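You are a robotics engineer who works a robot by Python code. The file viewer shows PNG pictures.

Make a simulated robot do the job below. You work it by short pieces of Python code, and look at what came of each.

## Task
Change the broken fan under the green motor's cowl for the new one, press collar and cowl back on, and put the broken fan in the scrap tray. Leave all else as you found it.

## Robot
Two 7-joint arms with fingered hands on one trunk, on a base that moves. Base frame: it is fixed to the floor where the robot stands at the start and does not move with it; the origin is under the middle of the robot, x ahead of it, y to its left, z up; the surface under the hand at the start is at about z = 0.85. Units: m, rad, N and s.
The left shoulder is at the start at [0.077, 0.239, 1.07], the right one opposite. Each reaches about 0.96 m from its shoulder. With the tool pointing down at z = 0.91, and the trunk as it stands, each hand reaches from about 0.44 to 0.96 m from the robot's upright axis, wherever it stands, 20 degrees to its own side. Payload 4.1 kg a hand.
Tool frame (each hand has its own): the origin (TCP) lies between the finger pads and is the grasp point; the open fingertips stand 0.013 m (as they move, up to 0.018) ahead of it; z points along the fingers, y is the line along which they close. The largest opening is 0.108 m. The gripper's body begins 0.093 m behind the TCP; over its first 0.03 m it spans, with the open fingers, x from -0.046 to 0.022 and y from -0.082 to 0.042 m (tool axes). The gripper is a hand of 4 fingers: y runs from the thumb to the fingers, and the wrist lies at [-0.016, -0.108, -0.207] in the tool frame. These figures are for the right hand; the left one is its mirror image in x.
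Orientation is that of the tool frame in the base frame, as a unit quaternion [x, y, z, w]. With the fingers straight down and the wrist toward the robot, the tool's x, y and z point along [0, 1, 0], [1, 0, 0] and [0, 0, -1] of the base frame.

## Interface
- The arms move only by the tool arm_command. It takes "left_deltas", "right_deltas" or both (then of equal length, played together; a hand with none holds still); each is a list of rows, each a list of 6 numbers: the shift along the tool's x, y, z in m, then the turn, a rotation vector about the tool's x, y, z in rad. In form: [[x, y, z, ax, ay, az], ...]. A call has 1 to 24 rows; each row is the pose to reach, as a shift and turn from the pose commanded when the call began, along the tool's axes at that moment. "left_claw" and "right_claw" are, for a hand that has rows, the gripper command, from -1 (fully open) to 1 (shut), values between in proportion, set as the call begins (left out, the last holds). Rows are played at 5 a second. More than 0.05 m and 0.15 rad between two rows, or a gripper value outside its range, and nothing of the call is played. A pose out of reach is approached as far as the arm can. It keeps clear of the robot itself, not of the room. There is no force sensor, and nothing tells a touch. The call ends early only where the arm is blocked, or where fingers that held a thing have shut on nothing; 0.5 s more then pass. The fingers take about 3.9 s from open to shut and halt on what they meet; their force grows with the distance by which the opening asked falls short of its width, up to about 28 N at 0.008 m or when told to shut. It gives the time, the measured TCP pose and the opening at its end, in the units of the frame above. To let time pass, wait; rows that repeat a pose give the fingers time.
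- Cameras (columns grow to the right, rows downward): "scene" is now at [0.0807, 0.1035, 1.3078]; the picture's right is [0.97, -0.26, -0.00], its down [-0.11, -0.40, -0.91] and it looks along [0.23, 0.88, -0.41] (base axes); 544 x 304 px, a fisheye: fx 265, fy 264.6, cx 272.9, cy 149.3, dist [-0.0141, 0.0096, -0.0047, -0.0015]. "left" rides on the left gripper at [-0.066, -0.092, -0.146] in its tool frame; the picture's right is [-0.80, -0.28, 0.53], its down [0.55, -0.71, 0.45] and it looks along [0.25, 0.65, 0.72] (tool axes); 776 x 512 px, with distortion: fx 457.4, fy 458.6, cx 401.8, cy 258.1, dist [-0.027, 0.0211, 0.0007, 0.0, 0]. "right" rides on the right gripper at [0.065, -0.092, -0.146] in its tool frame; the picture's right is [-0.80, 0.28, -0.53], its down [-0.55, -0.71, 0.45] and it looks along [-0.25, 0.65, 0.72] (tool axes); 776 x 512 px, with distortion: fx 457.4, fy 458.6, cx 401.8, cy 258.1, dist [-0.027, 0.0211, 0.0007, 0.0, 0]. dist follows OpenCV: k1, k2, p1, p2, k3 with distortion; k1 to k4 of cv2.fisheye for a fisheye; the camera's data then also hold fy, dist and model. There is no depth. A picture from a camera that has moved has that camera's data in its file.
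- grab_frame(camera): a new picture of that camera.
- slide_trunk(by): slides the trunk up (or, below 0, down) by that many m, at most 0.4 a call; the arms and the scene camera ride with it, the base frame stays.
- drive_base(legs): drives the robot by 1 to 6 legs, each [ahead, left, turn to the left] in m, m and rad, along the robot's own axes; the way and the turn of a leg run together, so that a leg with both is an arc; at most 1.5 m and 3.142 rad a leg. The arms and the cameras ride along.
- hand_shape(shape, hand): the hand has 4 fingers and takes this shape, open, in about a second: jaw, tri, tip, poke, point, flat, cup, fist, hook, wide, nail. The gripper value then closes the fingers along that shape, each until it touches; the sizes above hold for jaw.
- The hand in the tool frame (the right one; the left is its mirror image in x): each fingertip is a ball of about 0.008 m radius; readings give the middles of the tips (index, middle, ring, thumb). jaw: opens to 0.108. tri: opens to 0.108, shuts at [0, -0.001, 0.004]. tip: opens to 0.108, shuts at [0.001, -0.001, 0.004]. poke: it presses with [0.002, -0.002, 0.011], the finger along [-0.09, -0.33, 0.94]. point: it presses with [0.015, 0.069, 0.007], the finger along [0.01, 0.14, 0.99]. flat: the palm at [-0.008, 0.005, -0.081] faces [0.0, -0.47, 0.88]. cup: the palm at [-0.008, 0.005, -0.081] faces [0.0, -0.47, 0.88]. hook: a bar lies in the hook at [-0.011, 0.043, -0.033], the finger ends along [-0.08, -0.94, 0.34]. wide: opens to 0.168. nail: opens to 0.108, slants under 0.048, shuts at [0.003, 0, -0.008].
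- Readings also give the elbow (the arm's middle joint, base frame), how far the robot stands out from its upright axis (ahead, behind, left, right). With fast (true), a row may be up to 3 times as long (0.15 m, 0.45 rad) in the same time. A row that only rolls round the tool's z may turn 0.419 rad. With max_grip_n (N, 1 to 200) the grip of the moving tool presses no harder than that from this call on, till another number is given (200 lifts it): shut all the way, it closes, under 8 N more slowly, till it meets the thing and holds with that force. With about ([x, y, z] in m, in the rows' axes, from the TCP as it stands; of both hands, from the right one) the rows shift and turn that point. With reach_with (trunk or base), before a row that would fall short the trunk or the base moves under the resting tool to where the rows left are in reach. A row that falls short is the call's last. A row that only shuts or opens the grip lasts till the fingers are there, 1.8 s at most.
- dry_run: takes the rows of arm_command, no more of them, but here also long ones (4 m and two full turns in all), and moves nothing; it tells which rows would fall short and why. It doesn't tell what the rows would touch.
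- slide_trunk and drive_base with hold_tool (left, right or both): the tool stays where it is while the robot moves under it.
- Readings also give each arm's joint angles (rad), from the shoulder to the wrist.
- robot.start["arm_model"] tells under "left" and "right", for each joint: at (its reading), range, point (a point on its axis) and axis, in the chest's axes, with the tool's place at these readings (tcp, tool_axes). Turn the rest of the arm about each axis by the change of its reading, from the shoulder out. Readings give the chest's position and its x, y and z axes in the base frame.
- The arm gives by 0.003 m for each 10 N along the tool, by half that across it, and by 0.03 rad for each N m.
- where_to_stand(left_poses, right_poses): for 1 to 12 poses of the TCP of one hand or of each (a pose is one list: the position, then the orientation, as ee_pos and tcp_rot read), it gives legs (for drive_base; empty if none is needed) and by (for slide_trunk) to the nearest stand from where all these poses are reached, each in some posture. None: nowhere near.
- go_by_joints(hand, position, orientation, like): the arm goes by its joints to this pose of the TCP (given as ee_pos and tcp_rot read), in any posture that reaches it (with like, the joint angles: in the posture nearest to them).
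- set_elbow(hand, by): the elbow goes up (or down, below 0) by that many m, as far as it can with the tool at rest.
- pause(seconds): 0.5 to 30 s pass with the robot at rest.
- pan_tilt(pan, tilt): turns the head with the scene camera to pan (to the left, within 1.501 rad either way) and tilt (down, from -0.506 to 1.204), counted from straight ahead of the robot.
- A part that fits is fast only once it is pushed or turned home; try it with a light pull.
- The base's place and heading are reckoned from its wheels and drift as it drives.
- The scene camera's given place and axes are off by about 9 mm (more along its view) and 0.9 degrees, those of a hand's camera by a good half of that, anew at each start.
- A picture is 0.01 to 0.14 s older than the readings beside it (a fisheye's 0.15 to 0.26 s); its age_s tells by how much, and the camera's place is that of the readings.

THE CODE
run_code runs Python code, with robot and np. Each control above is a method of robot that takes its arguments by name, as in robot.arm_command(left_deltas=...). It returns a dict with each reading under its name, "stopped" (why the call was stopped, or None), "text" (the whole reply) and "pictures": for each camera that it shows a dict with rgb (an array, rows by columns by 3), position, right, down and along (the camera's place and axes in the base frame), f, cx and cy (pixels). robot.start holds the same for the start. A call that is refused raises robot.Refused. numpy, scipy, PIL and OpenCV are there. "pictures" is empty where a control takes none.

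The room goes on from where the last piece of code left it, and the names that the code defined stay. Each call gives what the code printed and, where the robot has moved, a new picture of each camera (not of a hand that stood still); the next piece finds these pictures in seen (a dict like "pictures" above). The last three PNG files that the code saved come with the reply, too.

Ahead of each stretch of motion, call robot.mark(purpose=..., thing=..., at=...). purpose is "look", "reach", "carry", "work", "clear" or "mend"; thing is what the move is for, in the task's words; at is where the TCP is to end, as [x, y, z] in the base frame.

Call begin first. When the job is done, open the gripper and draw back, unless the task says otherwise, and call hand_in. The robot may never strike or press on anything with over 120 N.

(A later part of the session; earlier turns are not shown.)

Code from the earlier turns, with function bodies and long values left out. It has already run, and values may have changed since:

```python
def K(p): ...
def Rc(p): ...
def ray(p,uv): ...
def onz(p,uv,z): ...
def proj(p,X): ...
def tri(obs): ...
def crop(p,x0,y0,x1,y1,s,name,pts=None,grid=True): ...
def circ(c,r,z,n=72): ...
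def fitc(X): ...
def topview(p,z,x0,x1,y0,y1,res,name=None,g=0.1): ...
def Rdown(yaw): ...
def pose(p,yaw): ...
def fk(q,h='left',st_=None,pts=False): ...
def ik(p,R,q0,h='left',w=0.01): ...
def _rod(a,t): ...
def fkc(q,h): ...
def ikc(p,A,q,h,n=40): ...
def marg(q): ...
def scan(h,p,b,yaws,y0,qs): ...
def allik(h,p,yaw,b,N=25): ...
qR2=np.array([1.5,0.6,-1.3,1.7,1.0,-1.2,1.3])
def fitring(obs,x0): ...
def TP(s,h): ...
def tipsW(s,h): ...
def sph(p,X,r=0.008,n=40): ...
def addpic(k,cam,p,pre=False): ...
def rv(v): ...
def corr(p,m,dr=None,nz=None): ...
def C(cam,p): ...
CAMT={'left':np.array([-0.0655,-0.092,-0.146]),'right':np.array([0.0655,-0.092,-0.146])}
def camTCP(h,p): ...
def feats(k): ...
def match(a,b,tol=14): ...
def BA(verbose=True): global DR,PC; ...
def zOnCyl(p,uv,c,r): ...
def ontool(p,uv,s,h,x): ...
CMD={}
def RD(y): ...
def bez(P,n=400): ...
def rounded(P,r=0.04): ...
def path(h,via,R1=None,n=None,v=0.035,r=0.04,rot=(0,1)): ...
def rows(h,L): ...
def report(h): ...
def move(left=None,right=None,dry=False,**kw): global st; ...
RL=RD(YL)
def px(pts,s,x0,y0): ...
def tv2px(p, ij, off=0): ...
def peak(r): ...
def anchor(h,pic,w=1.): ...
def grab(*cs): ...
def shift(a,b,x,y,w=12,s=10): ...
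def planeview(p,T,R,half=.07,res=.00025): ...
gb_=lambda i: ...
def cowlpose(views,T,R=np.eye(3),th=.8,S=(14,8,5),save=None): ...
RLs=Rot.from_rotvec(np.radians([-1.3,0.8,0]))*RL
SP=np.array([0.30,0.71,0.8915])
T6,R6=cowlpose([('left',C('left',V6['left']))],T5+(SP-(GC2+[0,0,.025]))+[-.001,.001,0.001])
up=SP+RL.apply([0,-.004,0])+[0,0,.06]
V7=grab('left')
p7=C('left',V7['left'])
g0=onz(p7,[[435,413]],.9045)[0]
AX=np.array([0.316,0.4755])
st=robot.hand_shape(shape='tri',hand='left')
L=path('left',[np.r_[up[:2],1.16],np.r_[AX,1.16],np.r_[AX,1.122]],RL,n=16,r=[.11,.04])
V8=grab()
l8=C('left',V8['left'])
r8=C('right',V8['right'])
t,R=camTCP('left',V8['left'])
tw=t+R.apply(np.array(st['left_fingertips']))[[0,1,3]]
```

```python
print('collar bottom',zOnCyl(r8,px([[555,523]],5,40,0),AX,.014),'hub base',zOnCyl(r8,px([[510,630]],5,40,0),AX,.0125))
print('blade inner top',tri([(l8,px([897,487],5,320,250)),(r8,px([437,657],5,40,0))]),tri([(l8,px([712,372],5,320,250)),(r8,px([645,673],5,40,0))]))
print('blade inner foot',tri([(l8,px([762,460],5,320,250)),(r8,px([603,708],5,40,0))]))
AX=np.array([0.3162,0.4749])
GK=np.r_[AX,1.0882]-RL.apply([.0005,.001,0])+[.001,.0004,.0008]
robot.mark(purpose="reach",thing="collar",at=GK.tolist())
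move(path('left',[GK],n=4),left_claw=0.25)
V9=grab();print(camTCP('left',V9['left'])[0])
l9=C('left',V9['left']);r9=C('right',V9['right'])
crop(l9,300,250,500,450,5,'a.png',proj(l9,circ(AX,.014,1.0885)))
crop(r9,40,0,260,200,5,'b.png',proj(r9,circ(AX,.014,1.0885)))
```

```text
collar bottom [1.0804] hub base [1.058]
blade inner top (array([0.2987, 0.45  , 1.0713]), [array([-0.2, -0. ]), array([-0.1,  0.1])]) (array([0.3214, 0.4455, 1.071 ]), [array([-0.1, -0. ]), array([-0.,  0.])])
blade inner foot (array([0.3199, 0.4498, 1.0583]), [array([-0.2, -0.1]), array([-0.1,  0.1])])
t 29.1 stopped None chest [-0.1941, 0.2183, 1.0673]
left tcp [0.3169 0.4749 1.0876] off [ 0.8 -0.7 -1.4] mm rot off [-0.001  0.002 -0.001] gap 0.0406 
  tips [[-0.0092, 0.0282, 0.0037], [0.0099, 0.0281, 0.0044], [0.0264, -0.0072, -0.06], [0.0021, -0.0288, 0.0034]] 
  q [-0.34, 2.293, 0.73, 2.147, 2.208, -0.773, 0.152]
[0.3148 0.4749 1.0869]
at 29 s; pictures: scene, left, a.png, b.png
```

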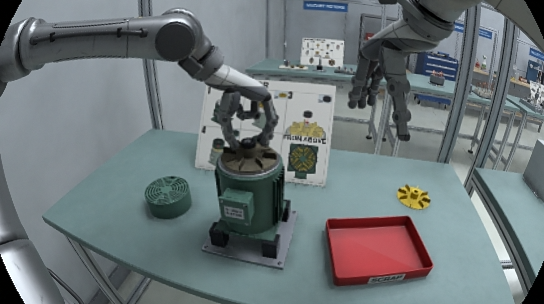

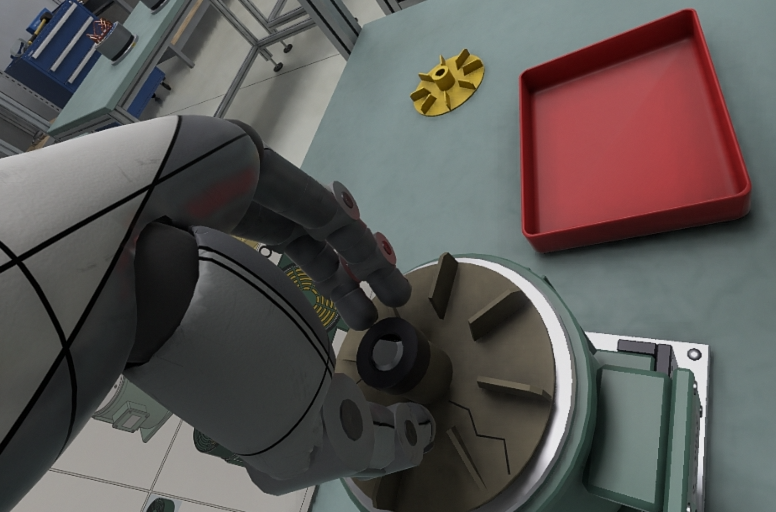

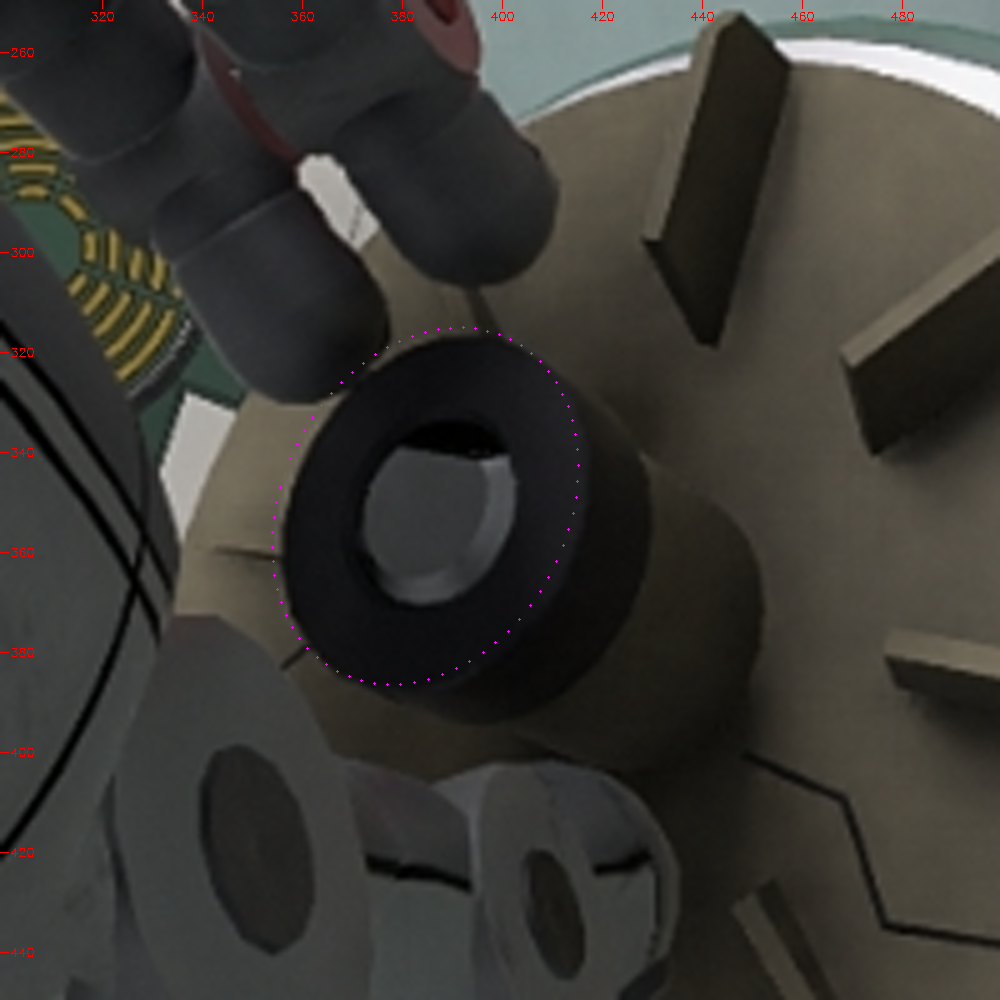

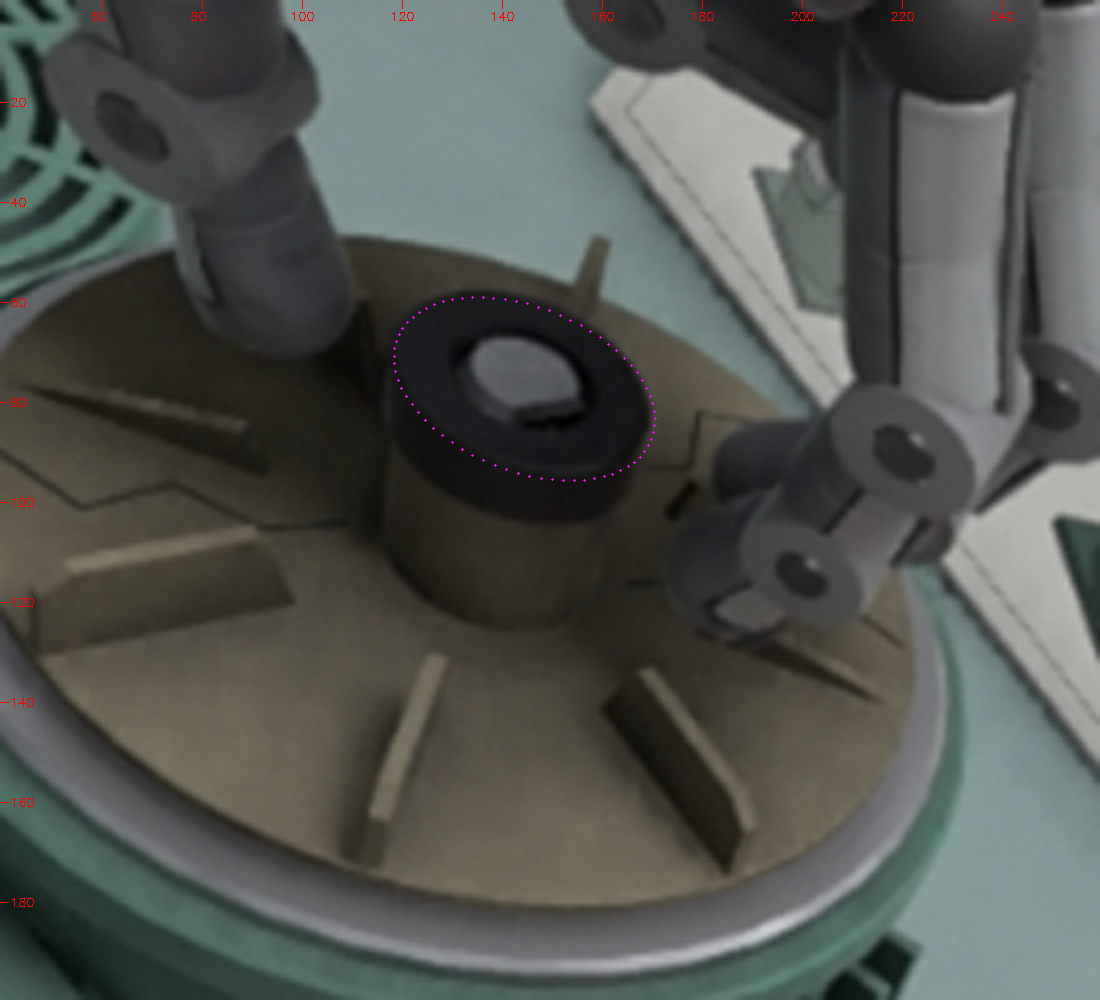

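```python
move([CMD['left']],left_claw=1)
V10=grab();ST10=st;print(camTCP('left',V10['left'])[0])
crop(V10['left'],300,250,500,450,5,'a.png')
crop(V10['right'],40,0,260,200,5,'b.png')
print(shift(V9['left'],V10['left'],388,352),shift(V9['left'],V10['left'],490,382),shift(V9['right'],V10['right'],143,76,8),shift(V9['right'],V10['right'],70,367))
```

```text
t 31.0 stopped None chest [-0.1942, 0.2185, 1.0673]
left tcp [0.3166 0.4752 1.0873] off [ 0.5 -0.4 -1.7] mm rot off [ 0.     0.004 -0.004] gap 0.0187 
  tips [[-0.0097, 0.0158, 0.0038], [0.011, 0.015, 0.0042], [0.0272, -0.0066, -0.0666], [0.001, -0.0173, 0.0034]] 
  q [-0.34, 2.292, 0.73, 2.147, 2.21, -0.773, 0.15]
[0.3143 0.4754 1.0869]
[-0.7  -1.13  0.95] [ 0.7  -0.97  0.99] [0.19 0.18 0.99] [0.01 0.12 1.  ]
at 31 s; pictures: scene, left, a.png, b.png
```

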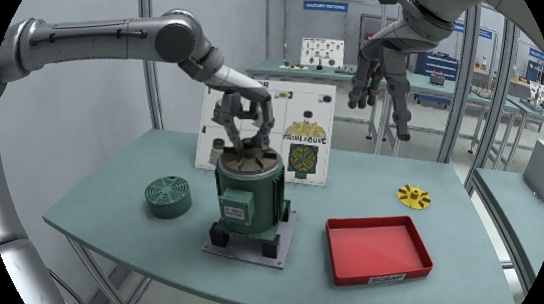

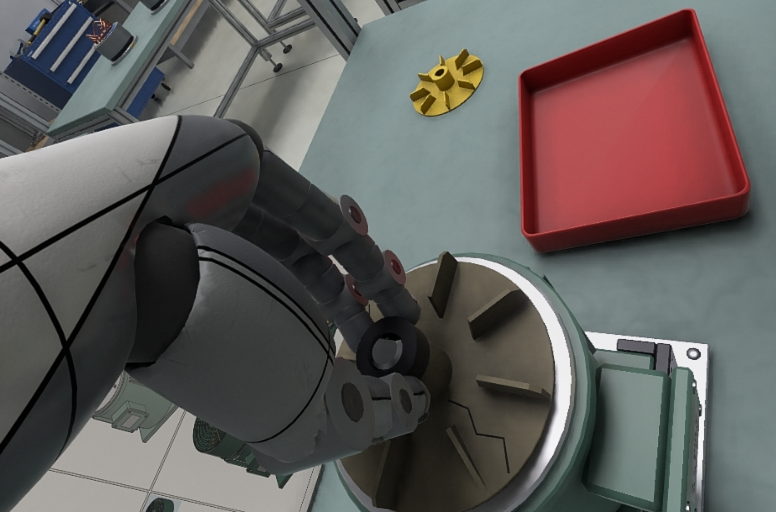

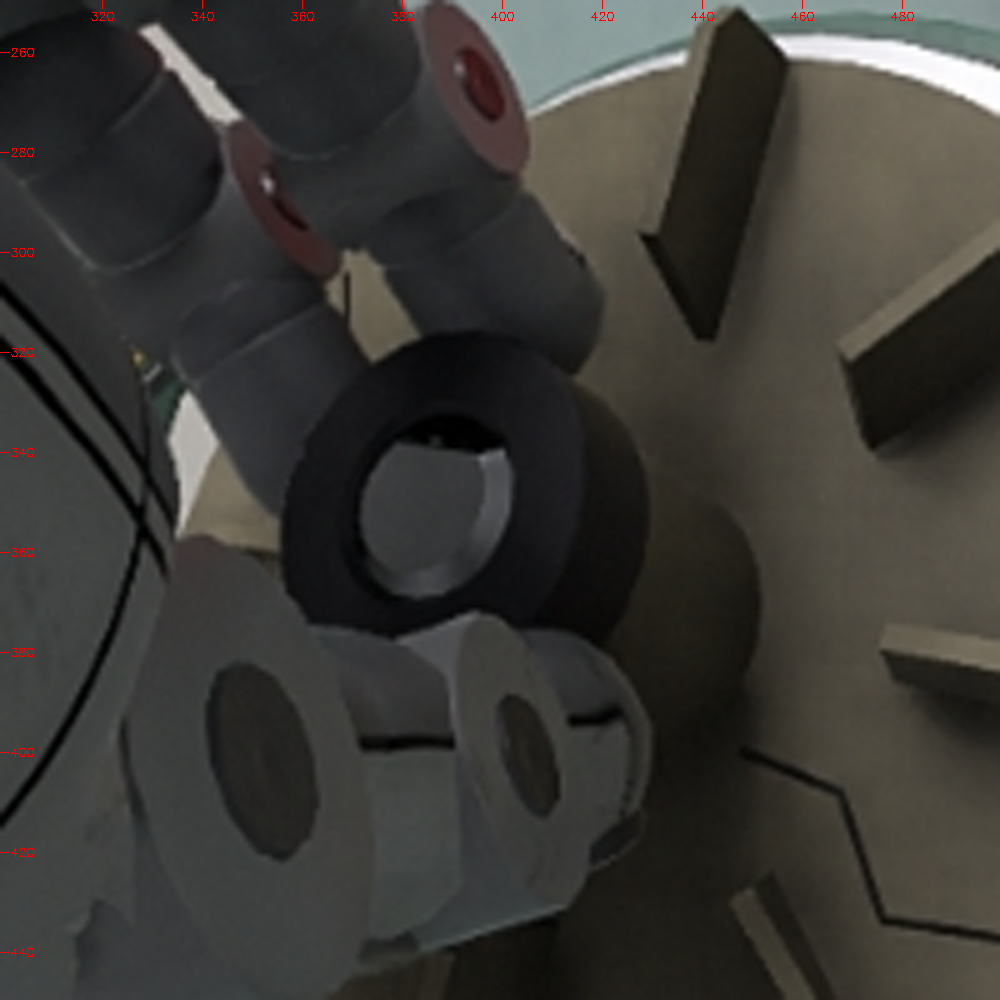

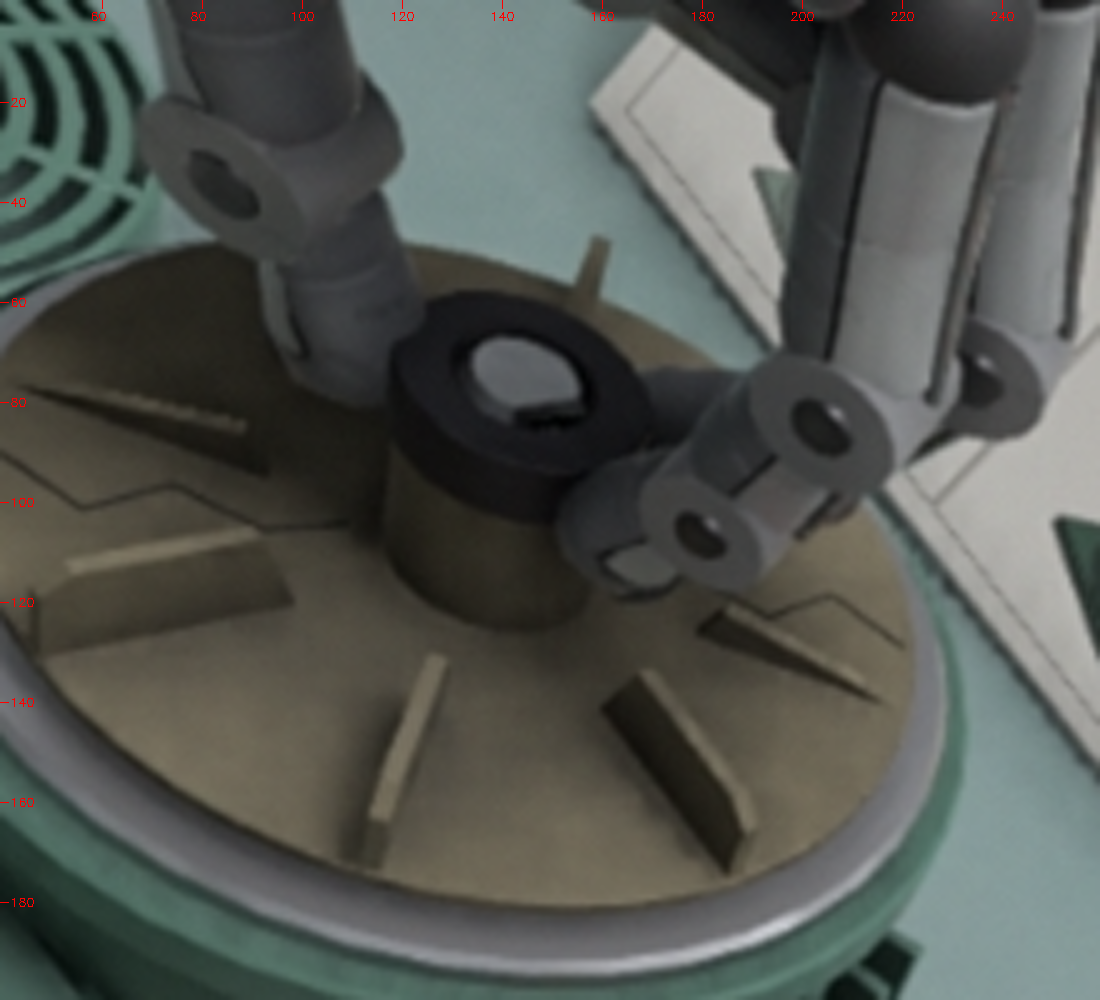

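```python
robot.mark(purpose="work",thing="collar",at=(GK+[0,0,.02]).tolist())
move([(GK+[0,0,d],RL) for d in (.002,.005,.008,.012,.016,.02)])
V11=grab();ST11=st;print(camTCP('left',V11['left'])[0])
crop(V11['left'],300,250,500,450,5,'a.png')
crop(V11['right'],40,0,260,200,5,'b.png')
```

```text
t 32.7 stopped None chest [-0.194, 0.2183, 1.0673]
left tcp [0.3163 0.4742 1.1082] off [ 0.2 -1.4 -0.8] mm rot off [-0.001  0.002  0.001] gap 0.0187 
  tips [[-0.0089, 0.0173, 0.0041], [0.0103, 0.0151, 0.004], [0.0271, -0.0042, -0.0708], [-0.0005, -0.0187, 0.0032]] 
  q [-0.323, 2.297, 0.757, 2.105, 2.251, -0.826, 0.133]
[0.3166 0.4761 1.1078]
at 33 s; pictures: scene, left, a.png, b.png
```

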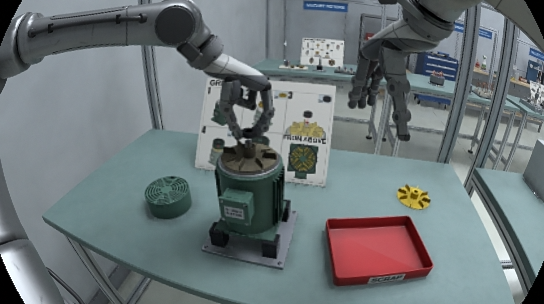

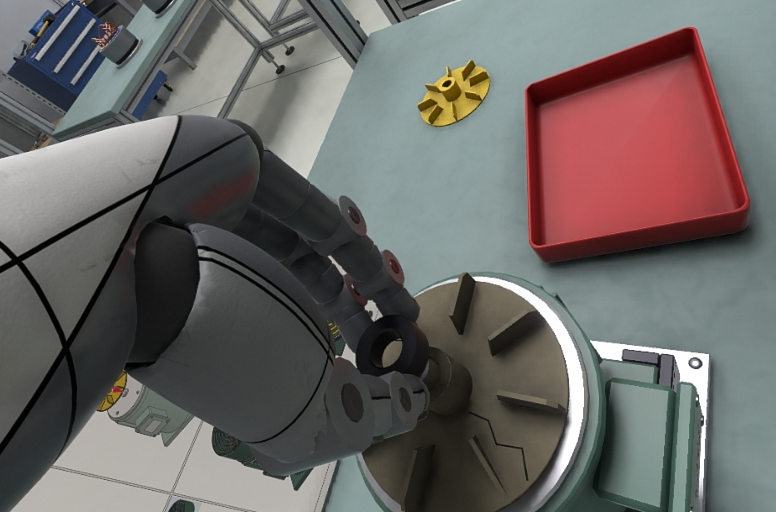

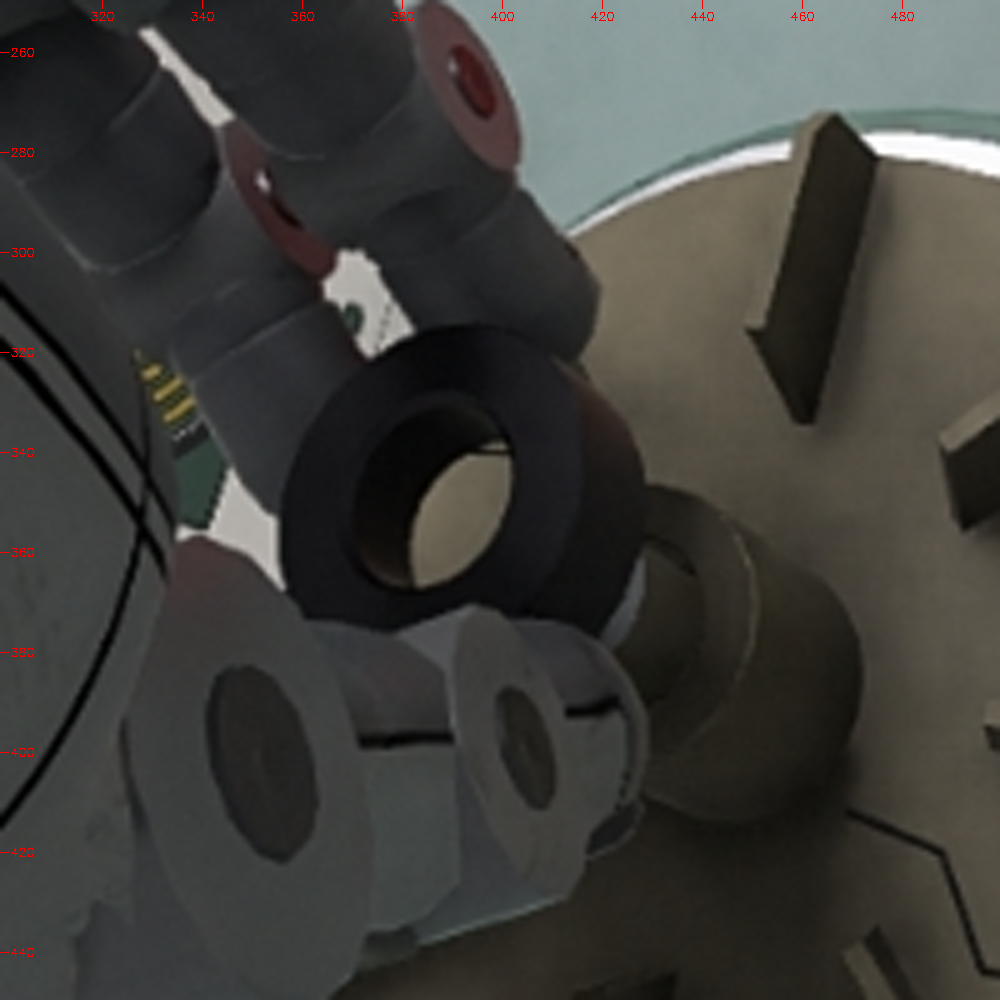

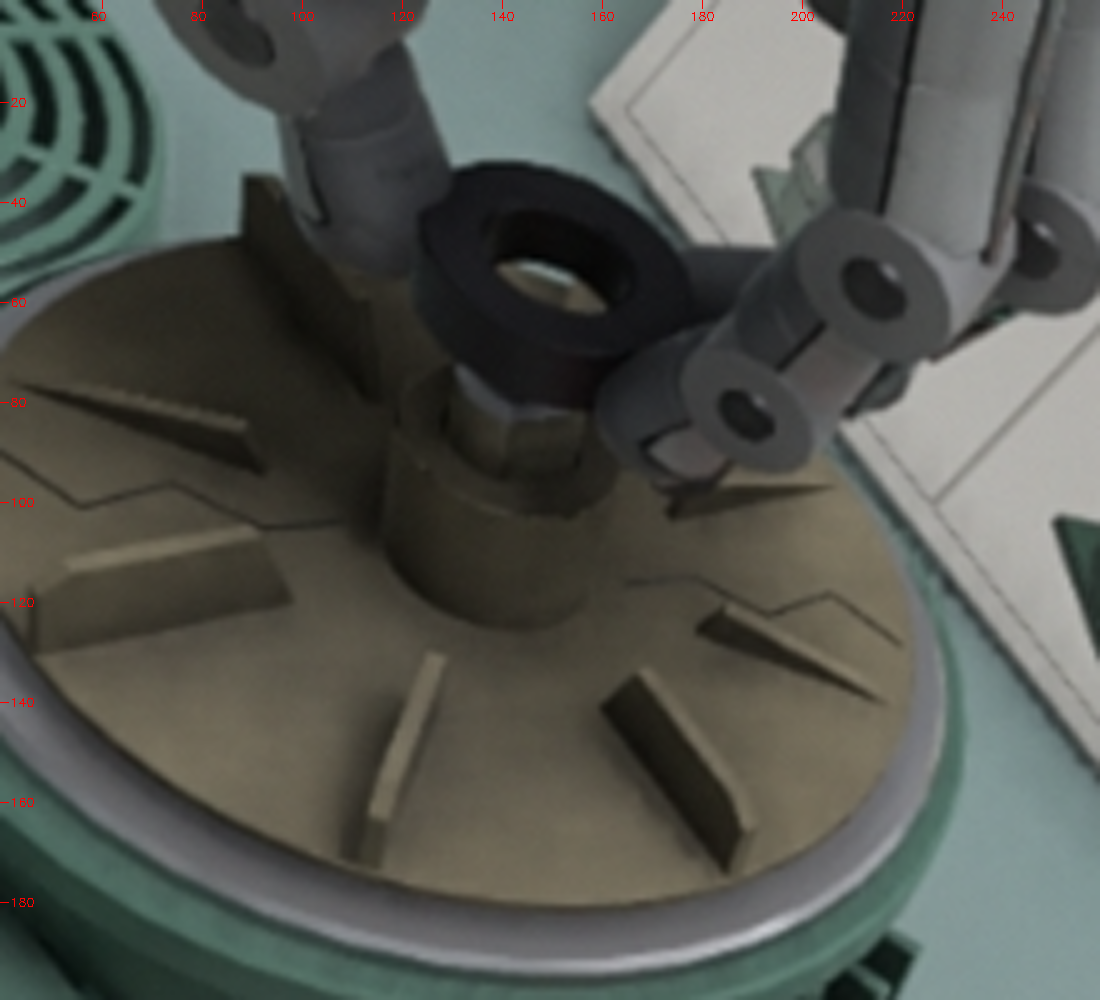

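```python
WL=np.array([0.335,0.66,1.125])
robot.mark(purpose="carry",thing="collar",at=WL.tolist())
move(path('left',[GK+[0,0,.036],WL],n=8,r=.03))
def toc(p,R):
    Cx=np.array(st['chest axes']).T;return Cx.T@(np.array(p)-np.array(st['chest position'])),Cx.T@R.as_matrix()
def follow(h,L,q,n=15):
    out=[]
    for p,R in L:
        q,e=ikc(*toc(p,R),q,h,n);out.append((q,e))
    return out
NF=np.array([0.6138,0.1005])
for Ym in (120,128,136,144):
    pts=[([.31,.26,1.18],35),(np.r_[AX,1.13],Ym),(np.r_[AX,1.08],Ym),([.36,.2,1.1],60),([.36,.2,.88],45),(np.r_[NF,.93],Ym-205),(np.r_[NF,.872],Ym-205),(np.r_[NF,.93],Ym-205),([.45,.25,1.13],30),(np.r_[AX,1.13],Ym),(np.r_[AX,1.08],Ym)]
    q=qR2.copy();print(Ym)
    for (a,ya),(b,yb) in zip(pts[:-1],pts[1:]):
        o=follow('right',[(np.array(a)*(1-s)+np.array(b)*s,RD(ya*(1-s)+yb*s)) for s in np.linspace(0,1,10)],q);q=o[-1][0]
        print('  ',np.round(b,2),yb,np.round(q,2),'minmarg %.2f maxerr %.4f'%(min(marg(x) for x,_ in o),max(e for _,e in o)),np.round(fkc(q,'right')[2][3]+st['chest position'],2))
```

```text
t 34.8 stopped None chest [-0.1938, 0.2191, 1.0664]
left tcp [0.3356 0.6596 1.1246] off [ 0.6 -0.4 -0.4] mm rot off [-0.001  0.002  0.001] gap 0.0177 
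  tips [[-0.0094, 0.016, 0.0044], [0.0102, 0.0153, 0.0039], [0.0271, -0.0042, -0.0708], [0.0006, -0.0181, 0.0025]] 
  q [-0.365, 2.093, 0.726, 1.73, 2.332, -1.154, -0.328]
120
   [0.32 0.47 1.13] 120 [ 1.91  0.14 -0.81  1.06  2.03 -1.53 -0.62] minmarg 0.47 maxerr 0.0000 [0.24 0.11 1.21]
   [0.32 0.47 1.08] 120 [ 1.82  0.15 -0.86  1.18  1.99 -1.45 -0.6 ] minmarg 0.48 maxerr 0.0000 [0.25 0.09 1.18]
   [0.36 0.2  1.1 ] 60 [ 1.68  0.97 -0.99  2.03  1.72 -1.21  0.47] minmarg 0.49 maxerr 0.0000 [ 0.21 -0.21  1.2 ]
   [0.36 0.2  0.88] 45 [ 1.36  0.91 -1.3   2.25  0.99 -1.08  0.97] minmarg 0.27 maxerr 0.0000 [ 0.22 -0.22  1.08]
   [0.61 0.1  0.93] -85 [ 1.75  0.12 -1.81  0.4   1.57 -1.76  2.02] minmarg 0.25 maxerr 0.0025 [0.26 0.1  1.12]
   [0.61 0.1  0.87] -85 [ 1.67  0.08 -1.81  0.37  1.53 -1.7   2.05] minmarg 0.25 maxerr 0.0025 [0.26 0.1  1.08]
   [0.61 0.1  0.93] -85 [ 1.74  0.09 -1.81  0.33  1.55 -1.76  1.98] minmarg 0.25 maxerr 0.0025 [0.26 0.11 1.11]
   [0.45 0.25 1.13] 30 [ 1.99  0.8  -1.37  1.73  1.58 -1.17  0.93] minmarg 0.25 maxerr 0.0025 [ 0.21 -0.12  1.28]
   [0.32 0.47 1.13] 120 [ 1.91  0.14 -0.81  1.06  2.03 -1.53 -0.62] minmarg 0.48 maxerr 0.0000 [0.24 0.11 1.21]
   [0.32 0.47 1.08] 120 [ 1.82  0.15 -0.86  1.18  1.99 -1.45 -0.6 ] minmarg 0.48 maxerr 0.0000 [0.25 0.09 1.18]
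128
   [0.32 0.47 1.13] 128 [ 1.94  0.09 -0.79  0.94  2.08 -1.62 -0.79] minmarg 0.39 maxerr 0.0000 [0.23 0.13 1.21]
   [0.32 0.47 1.08] 128 [ 1.85  0.11 -0.85  1.07  2.06 -1.53 -0.77] minmarg 0.39 maxerr 0.0000 [0.25 0.11 1.18]
   [0.36 0.2  1.1 ] 60 [ 1.68  0.97 -1.    2.03  1.72 -1.21  0.47] minmarg 0.47 maxerr 0.0000 [ 0.21 -0.21  1.2 ]
   [0.36 0.2  0.88] 45 [ 1.36  0.91 -1.3   2.25  0.99 -1.08  0.97] minmarg 0.27 maxerr 0.0000 [ 0.22 -0.22  1.08]
   [0.61 0.1  0.93] -77 [ 1.79  0.27 -1.82  0.73  1.57 -1.68  2.08] minmarg 0.27 maxerr 0.0000 [0.27 0.05 1.15]
   [0.61 0.1  0.87] -77 [ 1.71  0.25 -1.82  0.76  1.52 -1.63  2.14] minmarg 0.33 maxerr 0.0000 [0.27 0.04 1.12]
   [0.61 0.1  0.93] -77 [ 1.8   0.27 -1.84  0.73  1.59 -1.68  2.08] minmarg 0.33 maxerr 0.0000 [0.27 0.05 1.16]
   [0.45 0.25 1.13] 30 [ 1.98  0.8  -1.37  1.73  1.58 -1.17  0.93] minmarg 0.33 maxerr 0.0000 [ 0.21 -0.12  1.28]
   [0.32 0.47 1.13] 128 [ 1.94  0.09 -0.8   0.93  2.08 -1.62 -0.79] minmarg 0.39 maxerr 0.0000 [0.23 0.13 1.21]
   [0.32 0.47 1.08] 128 [ 1.85  0.11 -0.85  1.07  2.06 -1.53 -0.77] minmarg 0.39 maxerr 0.0000 [0.25 0.11 1.18]
136
   [0.32 0.47 1.13] 136 [ 1.99  0.04 -0.79  0.78  2.12 -1.72 -0.97] minmarg 0.29 maxerr 0.0000 [0.22 0.15 1.22]
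   [0.32 0.47 1.08] 136 [ 1.89  0.07 -0.86  0.94  2.12 -1.62 -0.95] minmarg 0.29 maxerr 0.0000 [0.24 0.13 1.19]
   [0.36 0.2  1.1 ] 60 [ 1.68  0.97 -1.    2.03  1.72 -1.21  0.47] minmarg 0.38 maxerr 0.0000 [ 0.21 -0.21  1.2 ]
   [0.36 0.2  0.88] 45 [ 1.36  0.91 -1.3   2.25  0.99 -1.08  0.97] minmarg 0.27 maxerr 0.0000 [ 0.22 -0.22  1.08]
   [0.61 0.1  0.93] -69 [ 1.8   0.36 -1.79  0.92  1.5  -1.63  2.06] minmarg 0.27 maxerr 0.0000 [0.27 0.02 1.17]
   [0.61 0.1  0.87] -69 [ 1.72  0.34 -1.8   0.93  1.46 -1.58  2.11] minmarg 0.39 maxerr 0.0000 [0.27 0.01 1.13]
   [0.61 0.1  0.93] -69 [ 1.81  0.36 -1.82  0.92  1.53 -1.61  2.06] minmarg 0.40 maxerr 0.0000 [0.27 0.02 1.17]
   [0.45 0.25 1.13] 30 [ 1.98  0.8  -1.36  1.73  1.58 -1.18  0.93] minmarg 0.40 maxerr 0.0000 [ 0.21 -0.12  1.28]
   [0.32 0.47 1.13] 136 [ 1.99  0.04 -0.79  0.78  2.13 -1.72 -0.97] minmarg 0.29 maxerr 0.0000 [0.22 0.15 1.22]
   [0.32 0.47 1.08] 136 [ 1.89  0.07 -0.86  0.94  2.12 -1.62 -0.95] minmarg 0.29 maxerr 0.0000 [0.24 0.13 1.19]
144
   [0.32 0.47 1.13] 144 [ 2.06 -0.05 -0.76  0.54  2.13 -1.85 -1.19] minmarg 0.15 maxerr 0.0000 [0.19 0.19 1.23]
   [0.32 0.47 1.08] 144 [ 1.94  0.01 -0.86  0.79  2.17 -1.73 -1.13] minmarg 0.15 maxerr 0.0000 [0.22 0.16 1.2 ]
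   [0.36 0.2  1.1 ] 60 [ 1.68  0.97 -1.    2.03  1.72 -1.21  0.47] minmarg 0.28 maxerr 0.0000 [ 0.21 -0.21  1.2 ]
   [0.36 0.2  0.88] 45 [ 1.36  0.91 -1.3   2.25  0.99 -1.08  0.97] minmarg 0.27 maxerr 0.0000 [ 0.22 -0.22  1.08]
   [0.61 0.1  0.93] -61 [ 1.78  0.43 -1.74  1.05  1.42 -1.58  2.01] minmarg 0.27 maxerr 0.0000 [ 0.27 -0.01  1.17]
   [0.61 0.1  0.87] -61 [ 1.71  0.41 -1.77  1.06  1.37 -1.53  2.06] minmarg 0.44 maxerr 0.0000 [ 0.28 -0.01  1.14]
   [0.61 0.1  0.93] -61 [ 1.8   0.43 -1.78  1.05  1.45 -1.56  2.01] minmarg 0.45 maxerr 0.0000 [ 0.27 -0.01  1.18]
   [0.45 0.25 1.13] 30 [ 1.97  0.8  -1.35  1.73  1.57 -1.18  0.93] minmarg 0.45 maxerr 0.0000 [ 0.21 -0.12  1.28]
   [0.32 0.47 1.13] 144 [ 2.07 -0.05 -0.76  0.54  2.13 -1.85 -1.19] minmarg 0.15 maxerr 0.0000 [0.19 0.19 1.23]
   [0.32 0.47 1.08] 144 [ 1.94  0.01 -0.86  0.79  2.17 -1.73 -1.13] minmarg 0.16 maxerr 0.0000 [0.22 0.16 1.2 ]
at 35 s; pictures: scene, left
```

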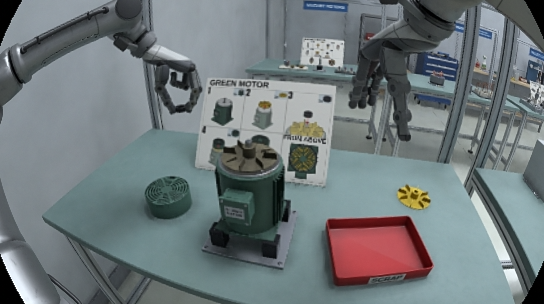

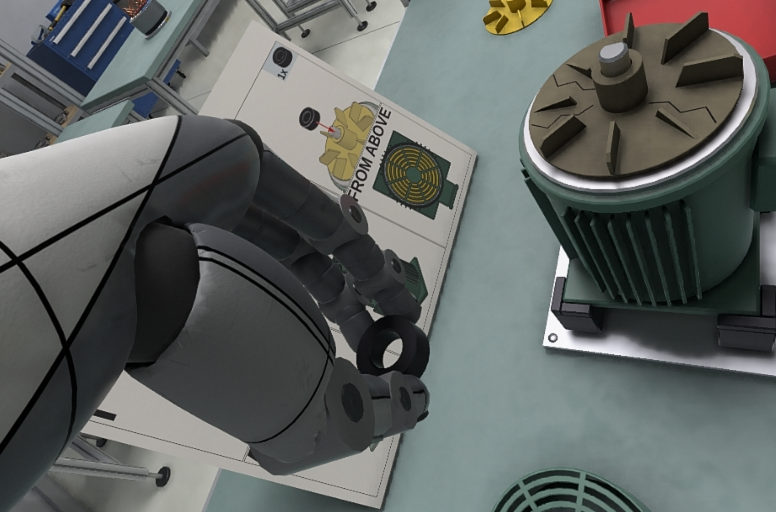

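```python
V12=grab();ST12=st
YM=132
print(robot.where_to_stand(right_poses=[pose(np.r_[AX,1.14],YM),pose(np.r_[AX,1.078],YM),pose(np.r_[NF,.87],YM-205),pose([.36,.2,.875],45)])['text'])
qa=np.array(st['right_joint angles']);cp=np.array(st['chest position'])
for tgt,y in [(np.r_[AX,1.135],YM),(np.array([.33,.40,1.16]),100),(np.array([.33,.34,1.18]),75)]:
    qb,e=ikc(*toc(tgt,RD(y)),np.array([1.95,.3,-.85,1.2,2.0,-1.5,-.3]),'right',60);print(tgt,y,qb,e)
    for s in np.linspace(0,1,11):
        T,A,Pj,_=fkc(qa+(qb-qa)*s,'right');print('  ',np.round(T+cp,3),'z',np.round(A[:,2],2),'cam',np.round(T+cp+A@CAMT['right'],2),'wrist',np.round(Pj[5]+cp,2))
```

```text
legs: [[0.15, 0.075, 0.0]]
by: 0.0
[0.3162 0.4749 1.135 ] 132 [ 1.9806  0.068  -0.8016  0.8398  2.1217 -1.6697 -0.8906] 7.142978970091351e-12
   [0.305 0.259 1.183] z [ 0.01 -0.   -1.  ] cam [0.19 0.26 1.33] wrist [0.22 0.18 1.39]
   [0.222 0.359 1.248] z [-0.37  0.38 -0.85] cam [0.17 0.28 1.41] wrist [0.23 0.2  1.42]
   [0.167 0.418 1.367] z [-0.69  0.6  -0.4 ] cam [0.19 0.28 1.49] wrist [0.24 0.21 1.44]
   [0.177 0.436 1.502] z [-0.74  0.64  0.2 ] cam [0.25 0.27 1.55] wrist [0.26 0.22 1.47]
   [0.259 0.43  1.602] z [-0.45  0.53  0.72] cam [0.33 0.26 1.57] wrist [0.29 0.23 1.48]
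   [0.384 0.423 1.624] z [0.1  0.39 0.91] cam [0.41 0.27 1.53] wrist [0.32 0.25 1.48]
   [0.5   0.431 1.56 ] z [0.65 0.3  0.7 ] cam [0.45 0.28 1.46] wrist [0.35 0.27 1.47]
   [0.555 0.454 1.433] z [0.94 0.28 0.18] cam [0.45 0.31 1.38] wrist [0.38 0.3  1.45]
   [0.529 0.481 1.291] z [ 0.86  0.27 -0.42] cam [0.42 0.34 1.32] wrist [0.4  0.33 1.42]
   [0.435 0.492 1.184] z [ 0.48  0.19 -0.86] cam [0.37 0.35 1.29] wrist [0.4  0.37 1.38]
   [0.315 0.477 1.137] z [ 0.  0. -1.] cam [0.33 0.36 1.28] wrist [0.4  0.41 1.34]
[0.33 0.4  1.16] 100 [ 1.8511  0.4004 -0.8416  1.4124  1.9597 -1.4095 -0.2011] 6.1150673253216934e-15
   [0.305 0.259 1.183] z [ 0.01 -0.   -1.  ] cam [0.19 0.26 1.33] wrist [0.22 0.18 1.39]
   [0.218 0.343 1.233] z [-0.37  0.36 -0.86] cam [0.17 0.28 1.4 ] wrist [0.22 0.19 1.41]
   [0.153 0.392 1.331] z [-0.69  0.58 -0.43] cam [0.18 0.27 1.47] wrist [0.22 0.19 1.43]
   [0.144 0.407 1.45 ] z [-0.76  0.63  0.16] cam [0.23 0.26 1.52] wrist [0.24 0.19 1.44]
   [0.199 0.403 1.548] z [-0.48  0.56  0.67] cam [0.3  0.25 1.53] wrist [0.26 0.2  1.45]
   [0.3   0.396 1.589] z [0.04 0.47 0.88] cam [0.36 0.25 1.5 ] wrist [0.28 0.2  1.46]
   [0.407 0.399 1.557] z [0.58 0.41 0.7 ] cam [0.4  0.26 1.44] wrist [0.31 0.21 1.45]
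   [0.476 0.413 1.463] z [0.9 0.4 0.2] cam [0.4  0.27 1.37] wrist [0.33 0.23 1.44]
   [0.482 0.426 1.341] z [ 0.85  0.36 -0.39] cam [0.36 0.29 1.33] wrist [0.35 0.25 1.42]
   [0.424 0.426 1.23 ] z [ 0.48  0.24 -0.84] cam [0.32 0.29 1.3 ] wrist [0.36 0.27 1.4 ]
   [0.329 0.402 1.162] z [ 0.  0. -1.] cam [0.28 0.3  1.31] wrist [0.36 0.3  1.37]
[0.33 0.34 1.18] 75 [ 1.8914  0.6378 -0.9481  1.6961  1.8536 -1.2916  0.2952] 8.536813755471828e-16
   [0.305 0.259 1.183] z [ 0.01 -0.   -1.  ] cam [0.19 0.26 1.33] wrist [0.22 0.18 1.39]
   [0.218 0.334 1.227] z [-0.36  0.36 -0.86] cam [0.17 0.27 1.39] wrist [0.21 0.18 1.4 ]
   [0.149 0.379 1.315] z [-0.67  0.59 -0.44] cam [0.17 0.27 1.46] wrist [0.21 0.18 1.42]
   [0.129 0.394 1.423] z [-0.74  0.66  0.13] cam [0.21 0.25 1.51] wrist [0.22 0.18 1.44]
   [0.168 0.392 1.517] z [-0.47  0.63  0.62] cam [0.27 0.24 1.52] wrist [0.23 0.18 1.45]
   [0.251 0.385 1.564] z [0.04 0.56 0.83] cam [0.33 0.24 1.48] wrist [0.25 0.18 1.45]
   [0.345 0.383 1.548] z [0.57 0.51 0.65] cam [0.35 0.24 1.43] wrist [0.27 0.18 1.45]
   [0.415 0.385 1.474] z [0.87 0.46 0.17] cam [0.34 0.25 1.38] wrist [0.28 0.19 1.45]
   [0.436 0.384 1.368] z [ 0.83  0.38 -0.4 ] cam [0.31 0.25 1.34] wrist [0.3  0.2  1.43]
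   [0.402 0.372 1.261] z [ 0.49  0.23 -0.84] cam [0.27 0.26 1.33] wrist [0.31 0.22 1.41]
   [0.329 0.342 1.182] z [ 0.  0. -1.] cam [0.24 0.27 1.33] wrist [0.32 0.23 1.39]
at 35 s; pictures: scene
```

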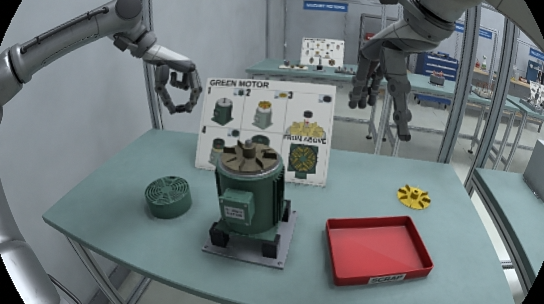

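```python
for nm,p,ys in [('motor hi',np.r_[AX,1.125],[-60,-40,-20,0,30,60,90,100,110,120,132]),('motor lo',np.r_[AX,1.078],[-40,-20,100,110,120,132,140]),('fan',np.r_[NF,.87],[-90,-73,-60,-50,-40,-20,0,40,60,70,80,90]),('tray',[.36,.2,.875],[0,45])]:
    for y in ys:
        a=robot.where_to_stand(right_poses=[pose(p,y)]);print(nm,y,a['text'].replace('\n',' '))
for p,y in [(np.r_[AX,1.125],132),(np.r_[NF,.87],-73)]:
    print(robot.dry_run(right_deltas=rows('right',[(p,RD(y))]))['text'])
```

```text
motor hi -60 legs: [[0.075, 0.15, 0.0]] by: 0.0
motor hi -40 legs: [[0.075, 0.075, 0.0]] by: 0.0
motor hi -20 legs: [[0.075, 0.075, 0.0]] by: 0.0
motor hi 0 legs: [] by: 0.1
motor hi 30 legs: [] by: 0.1
motor hi 60 legs: [] by: 0.1
motor hi 90 legs: [[0.075, 0.0, 0.0]] by: 0.0
motor hi 100 legs: [[0.075, 0.075, 0.0]] by: 0.0
motor hi 110 legs: [[0.075, 0.075, 0.0]] by: 0.0
motor hi 120 legs: [[0.075, 0.075, 0.0]] by: 0.0
motor hi 132 legs: [[0.075, 0.075, 0.0]] by: 0.1
motor lo -40 legs: [[0.075, 0.075, 0.0]] by: 0.0
motor lo -20 legs: [[0.0, 0.075, 0.0]] by: 0.0
motor lo 100 legs: [[0.075, 0.0, 0.0]] by: 0.0
motor lo 110 legs: [[0.075, 0.075, 0.0]] by: 0.0
motor lo 120 legs: [[0.075, 0.075, 0.0]] by: 0.0
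motor lo 132 legs: [[0.075, 0.075, 0.0]] by: 0.0
motor lo 140 legs: [[0.075, 0.075, 0.0]] by: 0.1
fan -90 legs: [[0.15, 0.075, 0.0]] by: 0.0
fan -73 legs: [[0.15, 0.0, 0.0]] by: 0.0
fan -60 legs: [[0.15, 0.0, 0.0]] by: 0.0
fan -50 legs: [[0.075, 0.075, 0.0]] by: 0.0
fan -40 legs: [[0.075, 0.0, 0.0]] by: 0.0
fan -20 legs: [[0.075, 0.0, 0.0]] by: 0.0
fan 0 legs: [[0.075, 0.0, 0.0]] by: 0.0
fan 40 legs: [[0.075, 0.0, 0.0]] by: 0.0
fan 60 legs: [[0.15, 0.0, 0.0]] by: 0.0
fan 70 legs: [[0.15, 0.0, 0.0]] by: 0.0
fan 80 legs: [[0.15, 0.0, 0.0]] by: 0.0
fan 90 legs: [[0.15, 0.0, 0.0]] by: 0.0
tray 0 legs: [] by: 0.0
tray 45 legs: [] by: 0.0
right hand would fall short: row 1 (row 1: joint 7 at its end (1 is at the shoulder); short by 0.144 m and 1.1 rad; another posture of the arm reaches the last pose; with reach_with the robot looks for a place from which the rows are in reach)
right fingertips at the last pose, as now bent (base frame): [[0.269, 0.515, 1.121], [0.282, 0.528, 1.121], [0.295, 0.54, 1.125], [0.362, 0.435, 1.123]]
every row is in reach
right fingertips at the last pose, as now bent (base frame): [[0.64, 0.045, 0.866], [0.623, 0.039, 0.866], [0.605, 0.033, 0.87], [0.589, 0.157, 0.868]]
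at 35 s; pictures: scene
```

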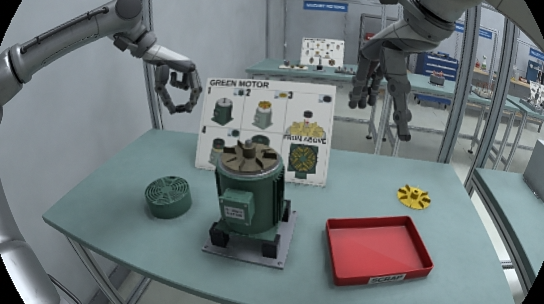

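```python
robot.mark(purpose="reach",thing="broken fan",at=[0.316,0.475,1.079])
st=robot.hand_shape(shape='tri',hand='right');report('right')
tgt=np.array([.325,.42,1.18]);qb,e=ikc(*toc(tgt,RD(105)),np.array([1.95,.3,-.85,1.2,2.0,-1.5,-.3]),'right',60);print(qb,e)
try:
    st=robot.go_by_joints(hand='right',position=tgt.tolist(),orientation=RD(105).as_quat().tolist(),like=qb.tolist())
    CMD['right']=(tgt,RD(105));print(st['stopped'],st['text']);report('right');report('left')
except robot.Refused as ex: print('refused',ex)
```

```text
right tcp [0.3082 0.2599 1.1816] off [-0.7  1.   0.1] mm rot off [-0.004  0.    -0.005] gap 0.1052 
  tips [[0.0098, 0.061, 0.0039], [-0.0104, 0.0618, 0.0042], [-0.0271, -0.0078, -0.055], [-0.0078, -0.0603, 0.0024]] 
  q [1.904, 0.784, -0.944, 1.634, -1.534, 1.532, -2.396]
[ 1.9074  0.3293 -0.8121  1.2737  2.0011 -1.4702 -0.3098] 2.1530729216145464e-14
None time_s: 43.1
left_ee_pos: [0.3358, 0.6591, 1.1248]
left_tcp_rot: [0.906, 0.423, -0.001, 0.0]
left_finger_gap: 0.0191
left_shape: tri
left_fingertips: [[-0.0094, 0.0166, 0.004], [0.0102, 0.0153, 0.0039], [0.0271, -0.0042, -0.0708], [0.0008, -0.0193, 0.0032]]
left_joint angles: [-0.361, 2.094, 0.726, 1.731, 2.33, -1.155, -0.325]
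left_elbow: [-0.0725, 0.7799, 1.2653]
right_ee_pos: [0.3253, 0.4189, 1.1806]
right_tcp_rot: [-0.129, 0.992, 0.0, -0.003]
right_finger_gap: 0.1052
right_shape: tri
right_fingertips: [[0.0098, 0.061, 0.0039], [-0.0104, 0.0618, 0.0042], [-0.027, -0.008, -0.0597], [-0.0078, -0.0603, 0.0024]]
right_joint angles: [1.887, 0.33, -0.778, 1.302, 1.976, -1.485, -0.283]
right_elbow: [0.2485, 0.0363, 1.2271]
trunk travel left (down, up): [-0.575, 0.365]
robot x, y, heading: [-0.1989, 0.2164, -0.008]
stands out: [0.611, 0.289, 0.648, 0.304]
chest position: [-0.194, 0.2195, 1.0671]
chest axes: [[1.0, -0.0038, -0.0037], [0.0038, 1.0, -0.0022], [0.0037, 0.0022, 1.0]]
head pan, tilt: [0.422, 0.499]
right tcp [0.3253 0.4189 1.1806] off [ 0.3 -1.1  0.6] mm rot off [-0.001  0.006 -0.003] gap 0.1052 
  tips [[0.0098, 0.061, 0.0039], [-0.0104, 0.0618, 0.0042], [-0.027, -0.008, -0.0597], [-0.0078, -0.0603, 0.0024]] 
  q [1.887, 0.33, -0.778, 1.302, 1.976, -1.485, -0.283]
left tcp [0.3358 0.6591 1.1248] off [ 0.8 -0.9 -0.2] mm rot off [-0.001  0.002  0.001] gap 0.0191 
  tips [[-0.0094, 0.0166, 0.004], [0.0102, 0.0153, 0.0039], [0.0271, -0.0042, -0.0708], [0.0008, -0.0193, 0.0032]] 
  q [-0.361, 2.094, 0.726, 1.731, 2.33, -1.155, -0.325]
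at 43 s; pictures: scene, right
```

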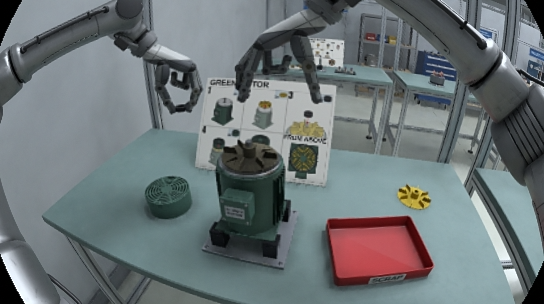

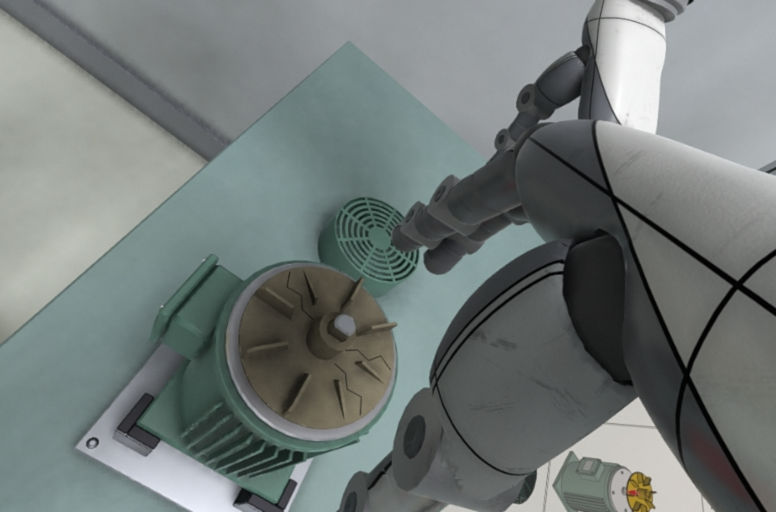

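```python
V13=grab('right');RM=RD(YM)
L=path('right',[np.r_[AX,1.14],np.r_[AX,1.11]],RM,n=9,r=.03)
d=robot.dry_run(right_deltas=rows('right',L))['text'];print(d)
if d.startswith('every row'):
    move(right=L,right_claw=0.34)
    V14=grab();ST14=st
    l=C('left',V14['left']);r_=C('right',V14['right']);t,R=camTCP('right',V14['right']);print(t)
    tw=t+R.apply(np.array(st['right_fingertips']))[[0,1,3]]
    ov=lambda p:np.concatenate([proj(p,circ(AX,.0125,1.0805,36)),proj(p,circ(AX,.006,1.0885,24)),proj(p,circ(AX,.054,1.058))]+[sph(p,X) for X in tw])
    crop(r_,240,250,480,490,4,'a.png',ov(r_));crop(l,510,0,760,200,4,'b.png',ov(l))
```

```text
every row is in reach
right fingertips at the last pose, as now bent (base frame): [[0.268, 0.514, 1.106], [0.282, 0.528, 1.106], [0.342, 0.487, 1.17], [0.362, 0.434, 1.108]]
t 45.4 stopped None chest [-0.1938, 0.22, 1.0682]
right tcp [0.3169 0.4747 1.1106] off [ 0.7 -0.2  0.6] mm rot off [-0.002 -0.001 -0.003] gap 0.0369 
  tips [[0.0104, 0.0247, 0.0035], [-0.0099, 0.0255, 0.0041], [-0.0273, -0.008, -0.0593], [-0.0025, -0.0264, 0.0028]] 
  q [1.874, 0.066, -0.724, 0.976, 2.005, -1.667, -0.817]
[0.3175 0.475  1.1085]
at 45 s; pictures: scene, right, a.png, b.png
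```

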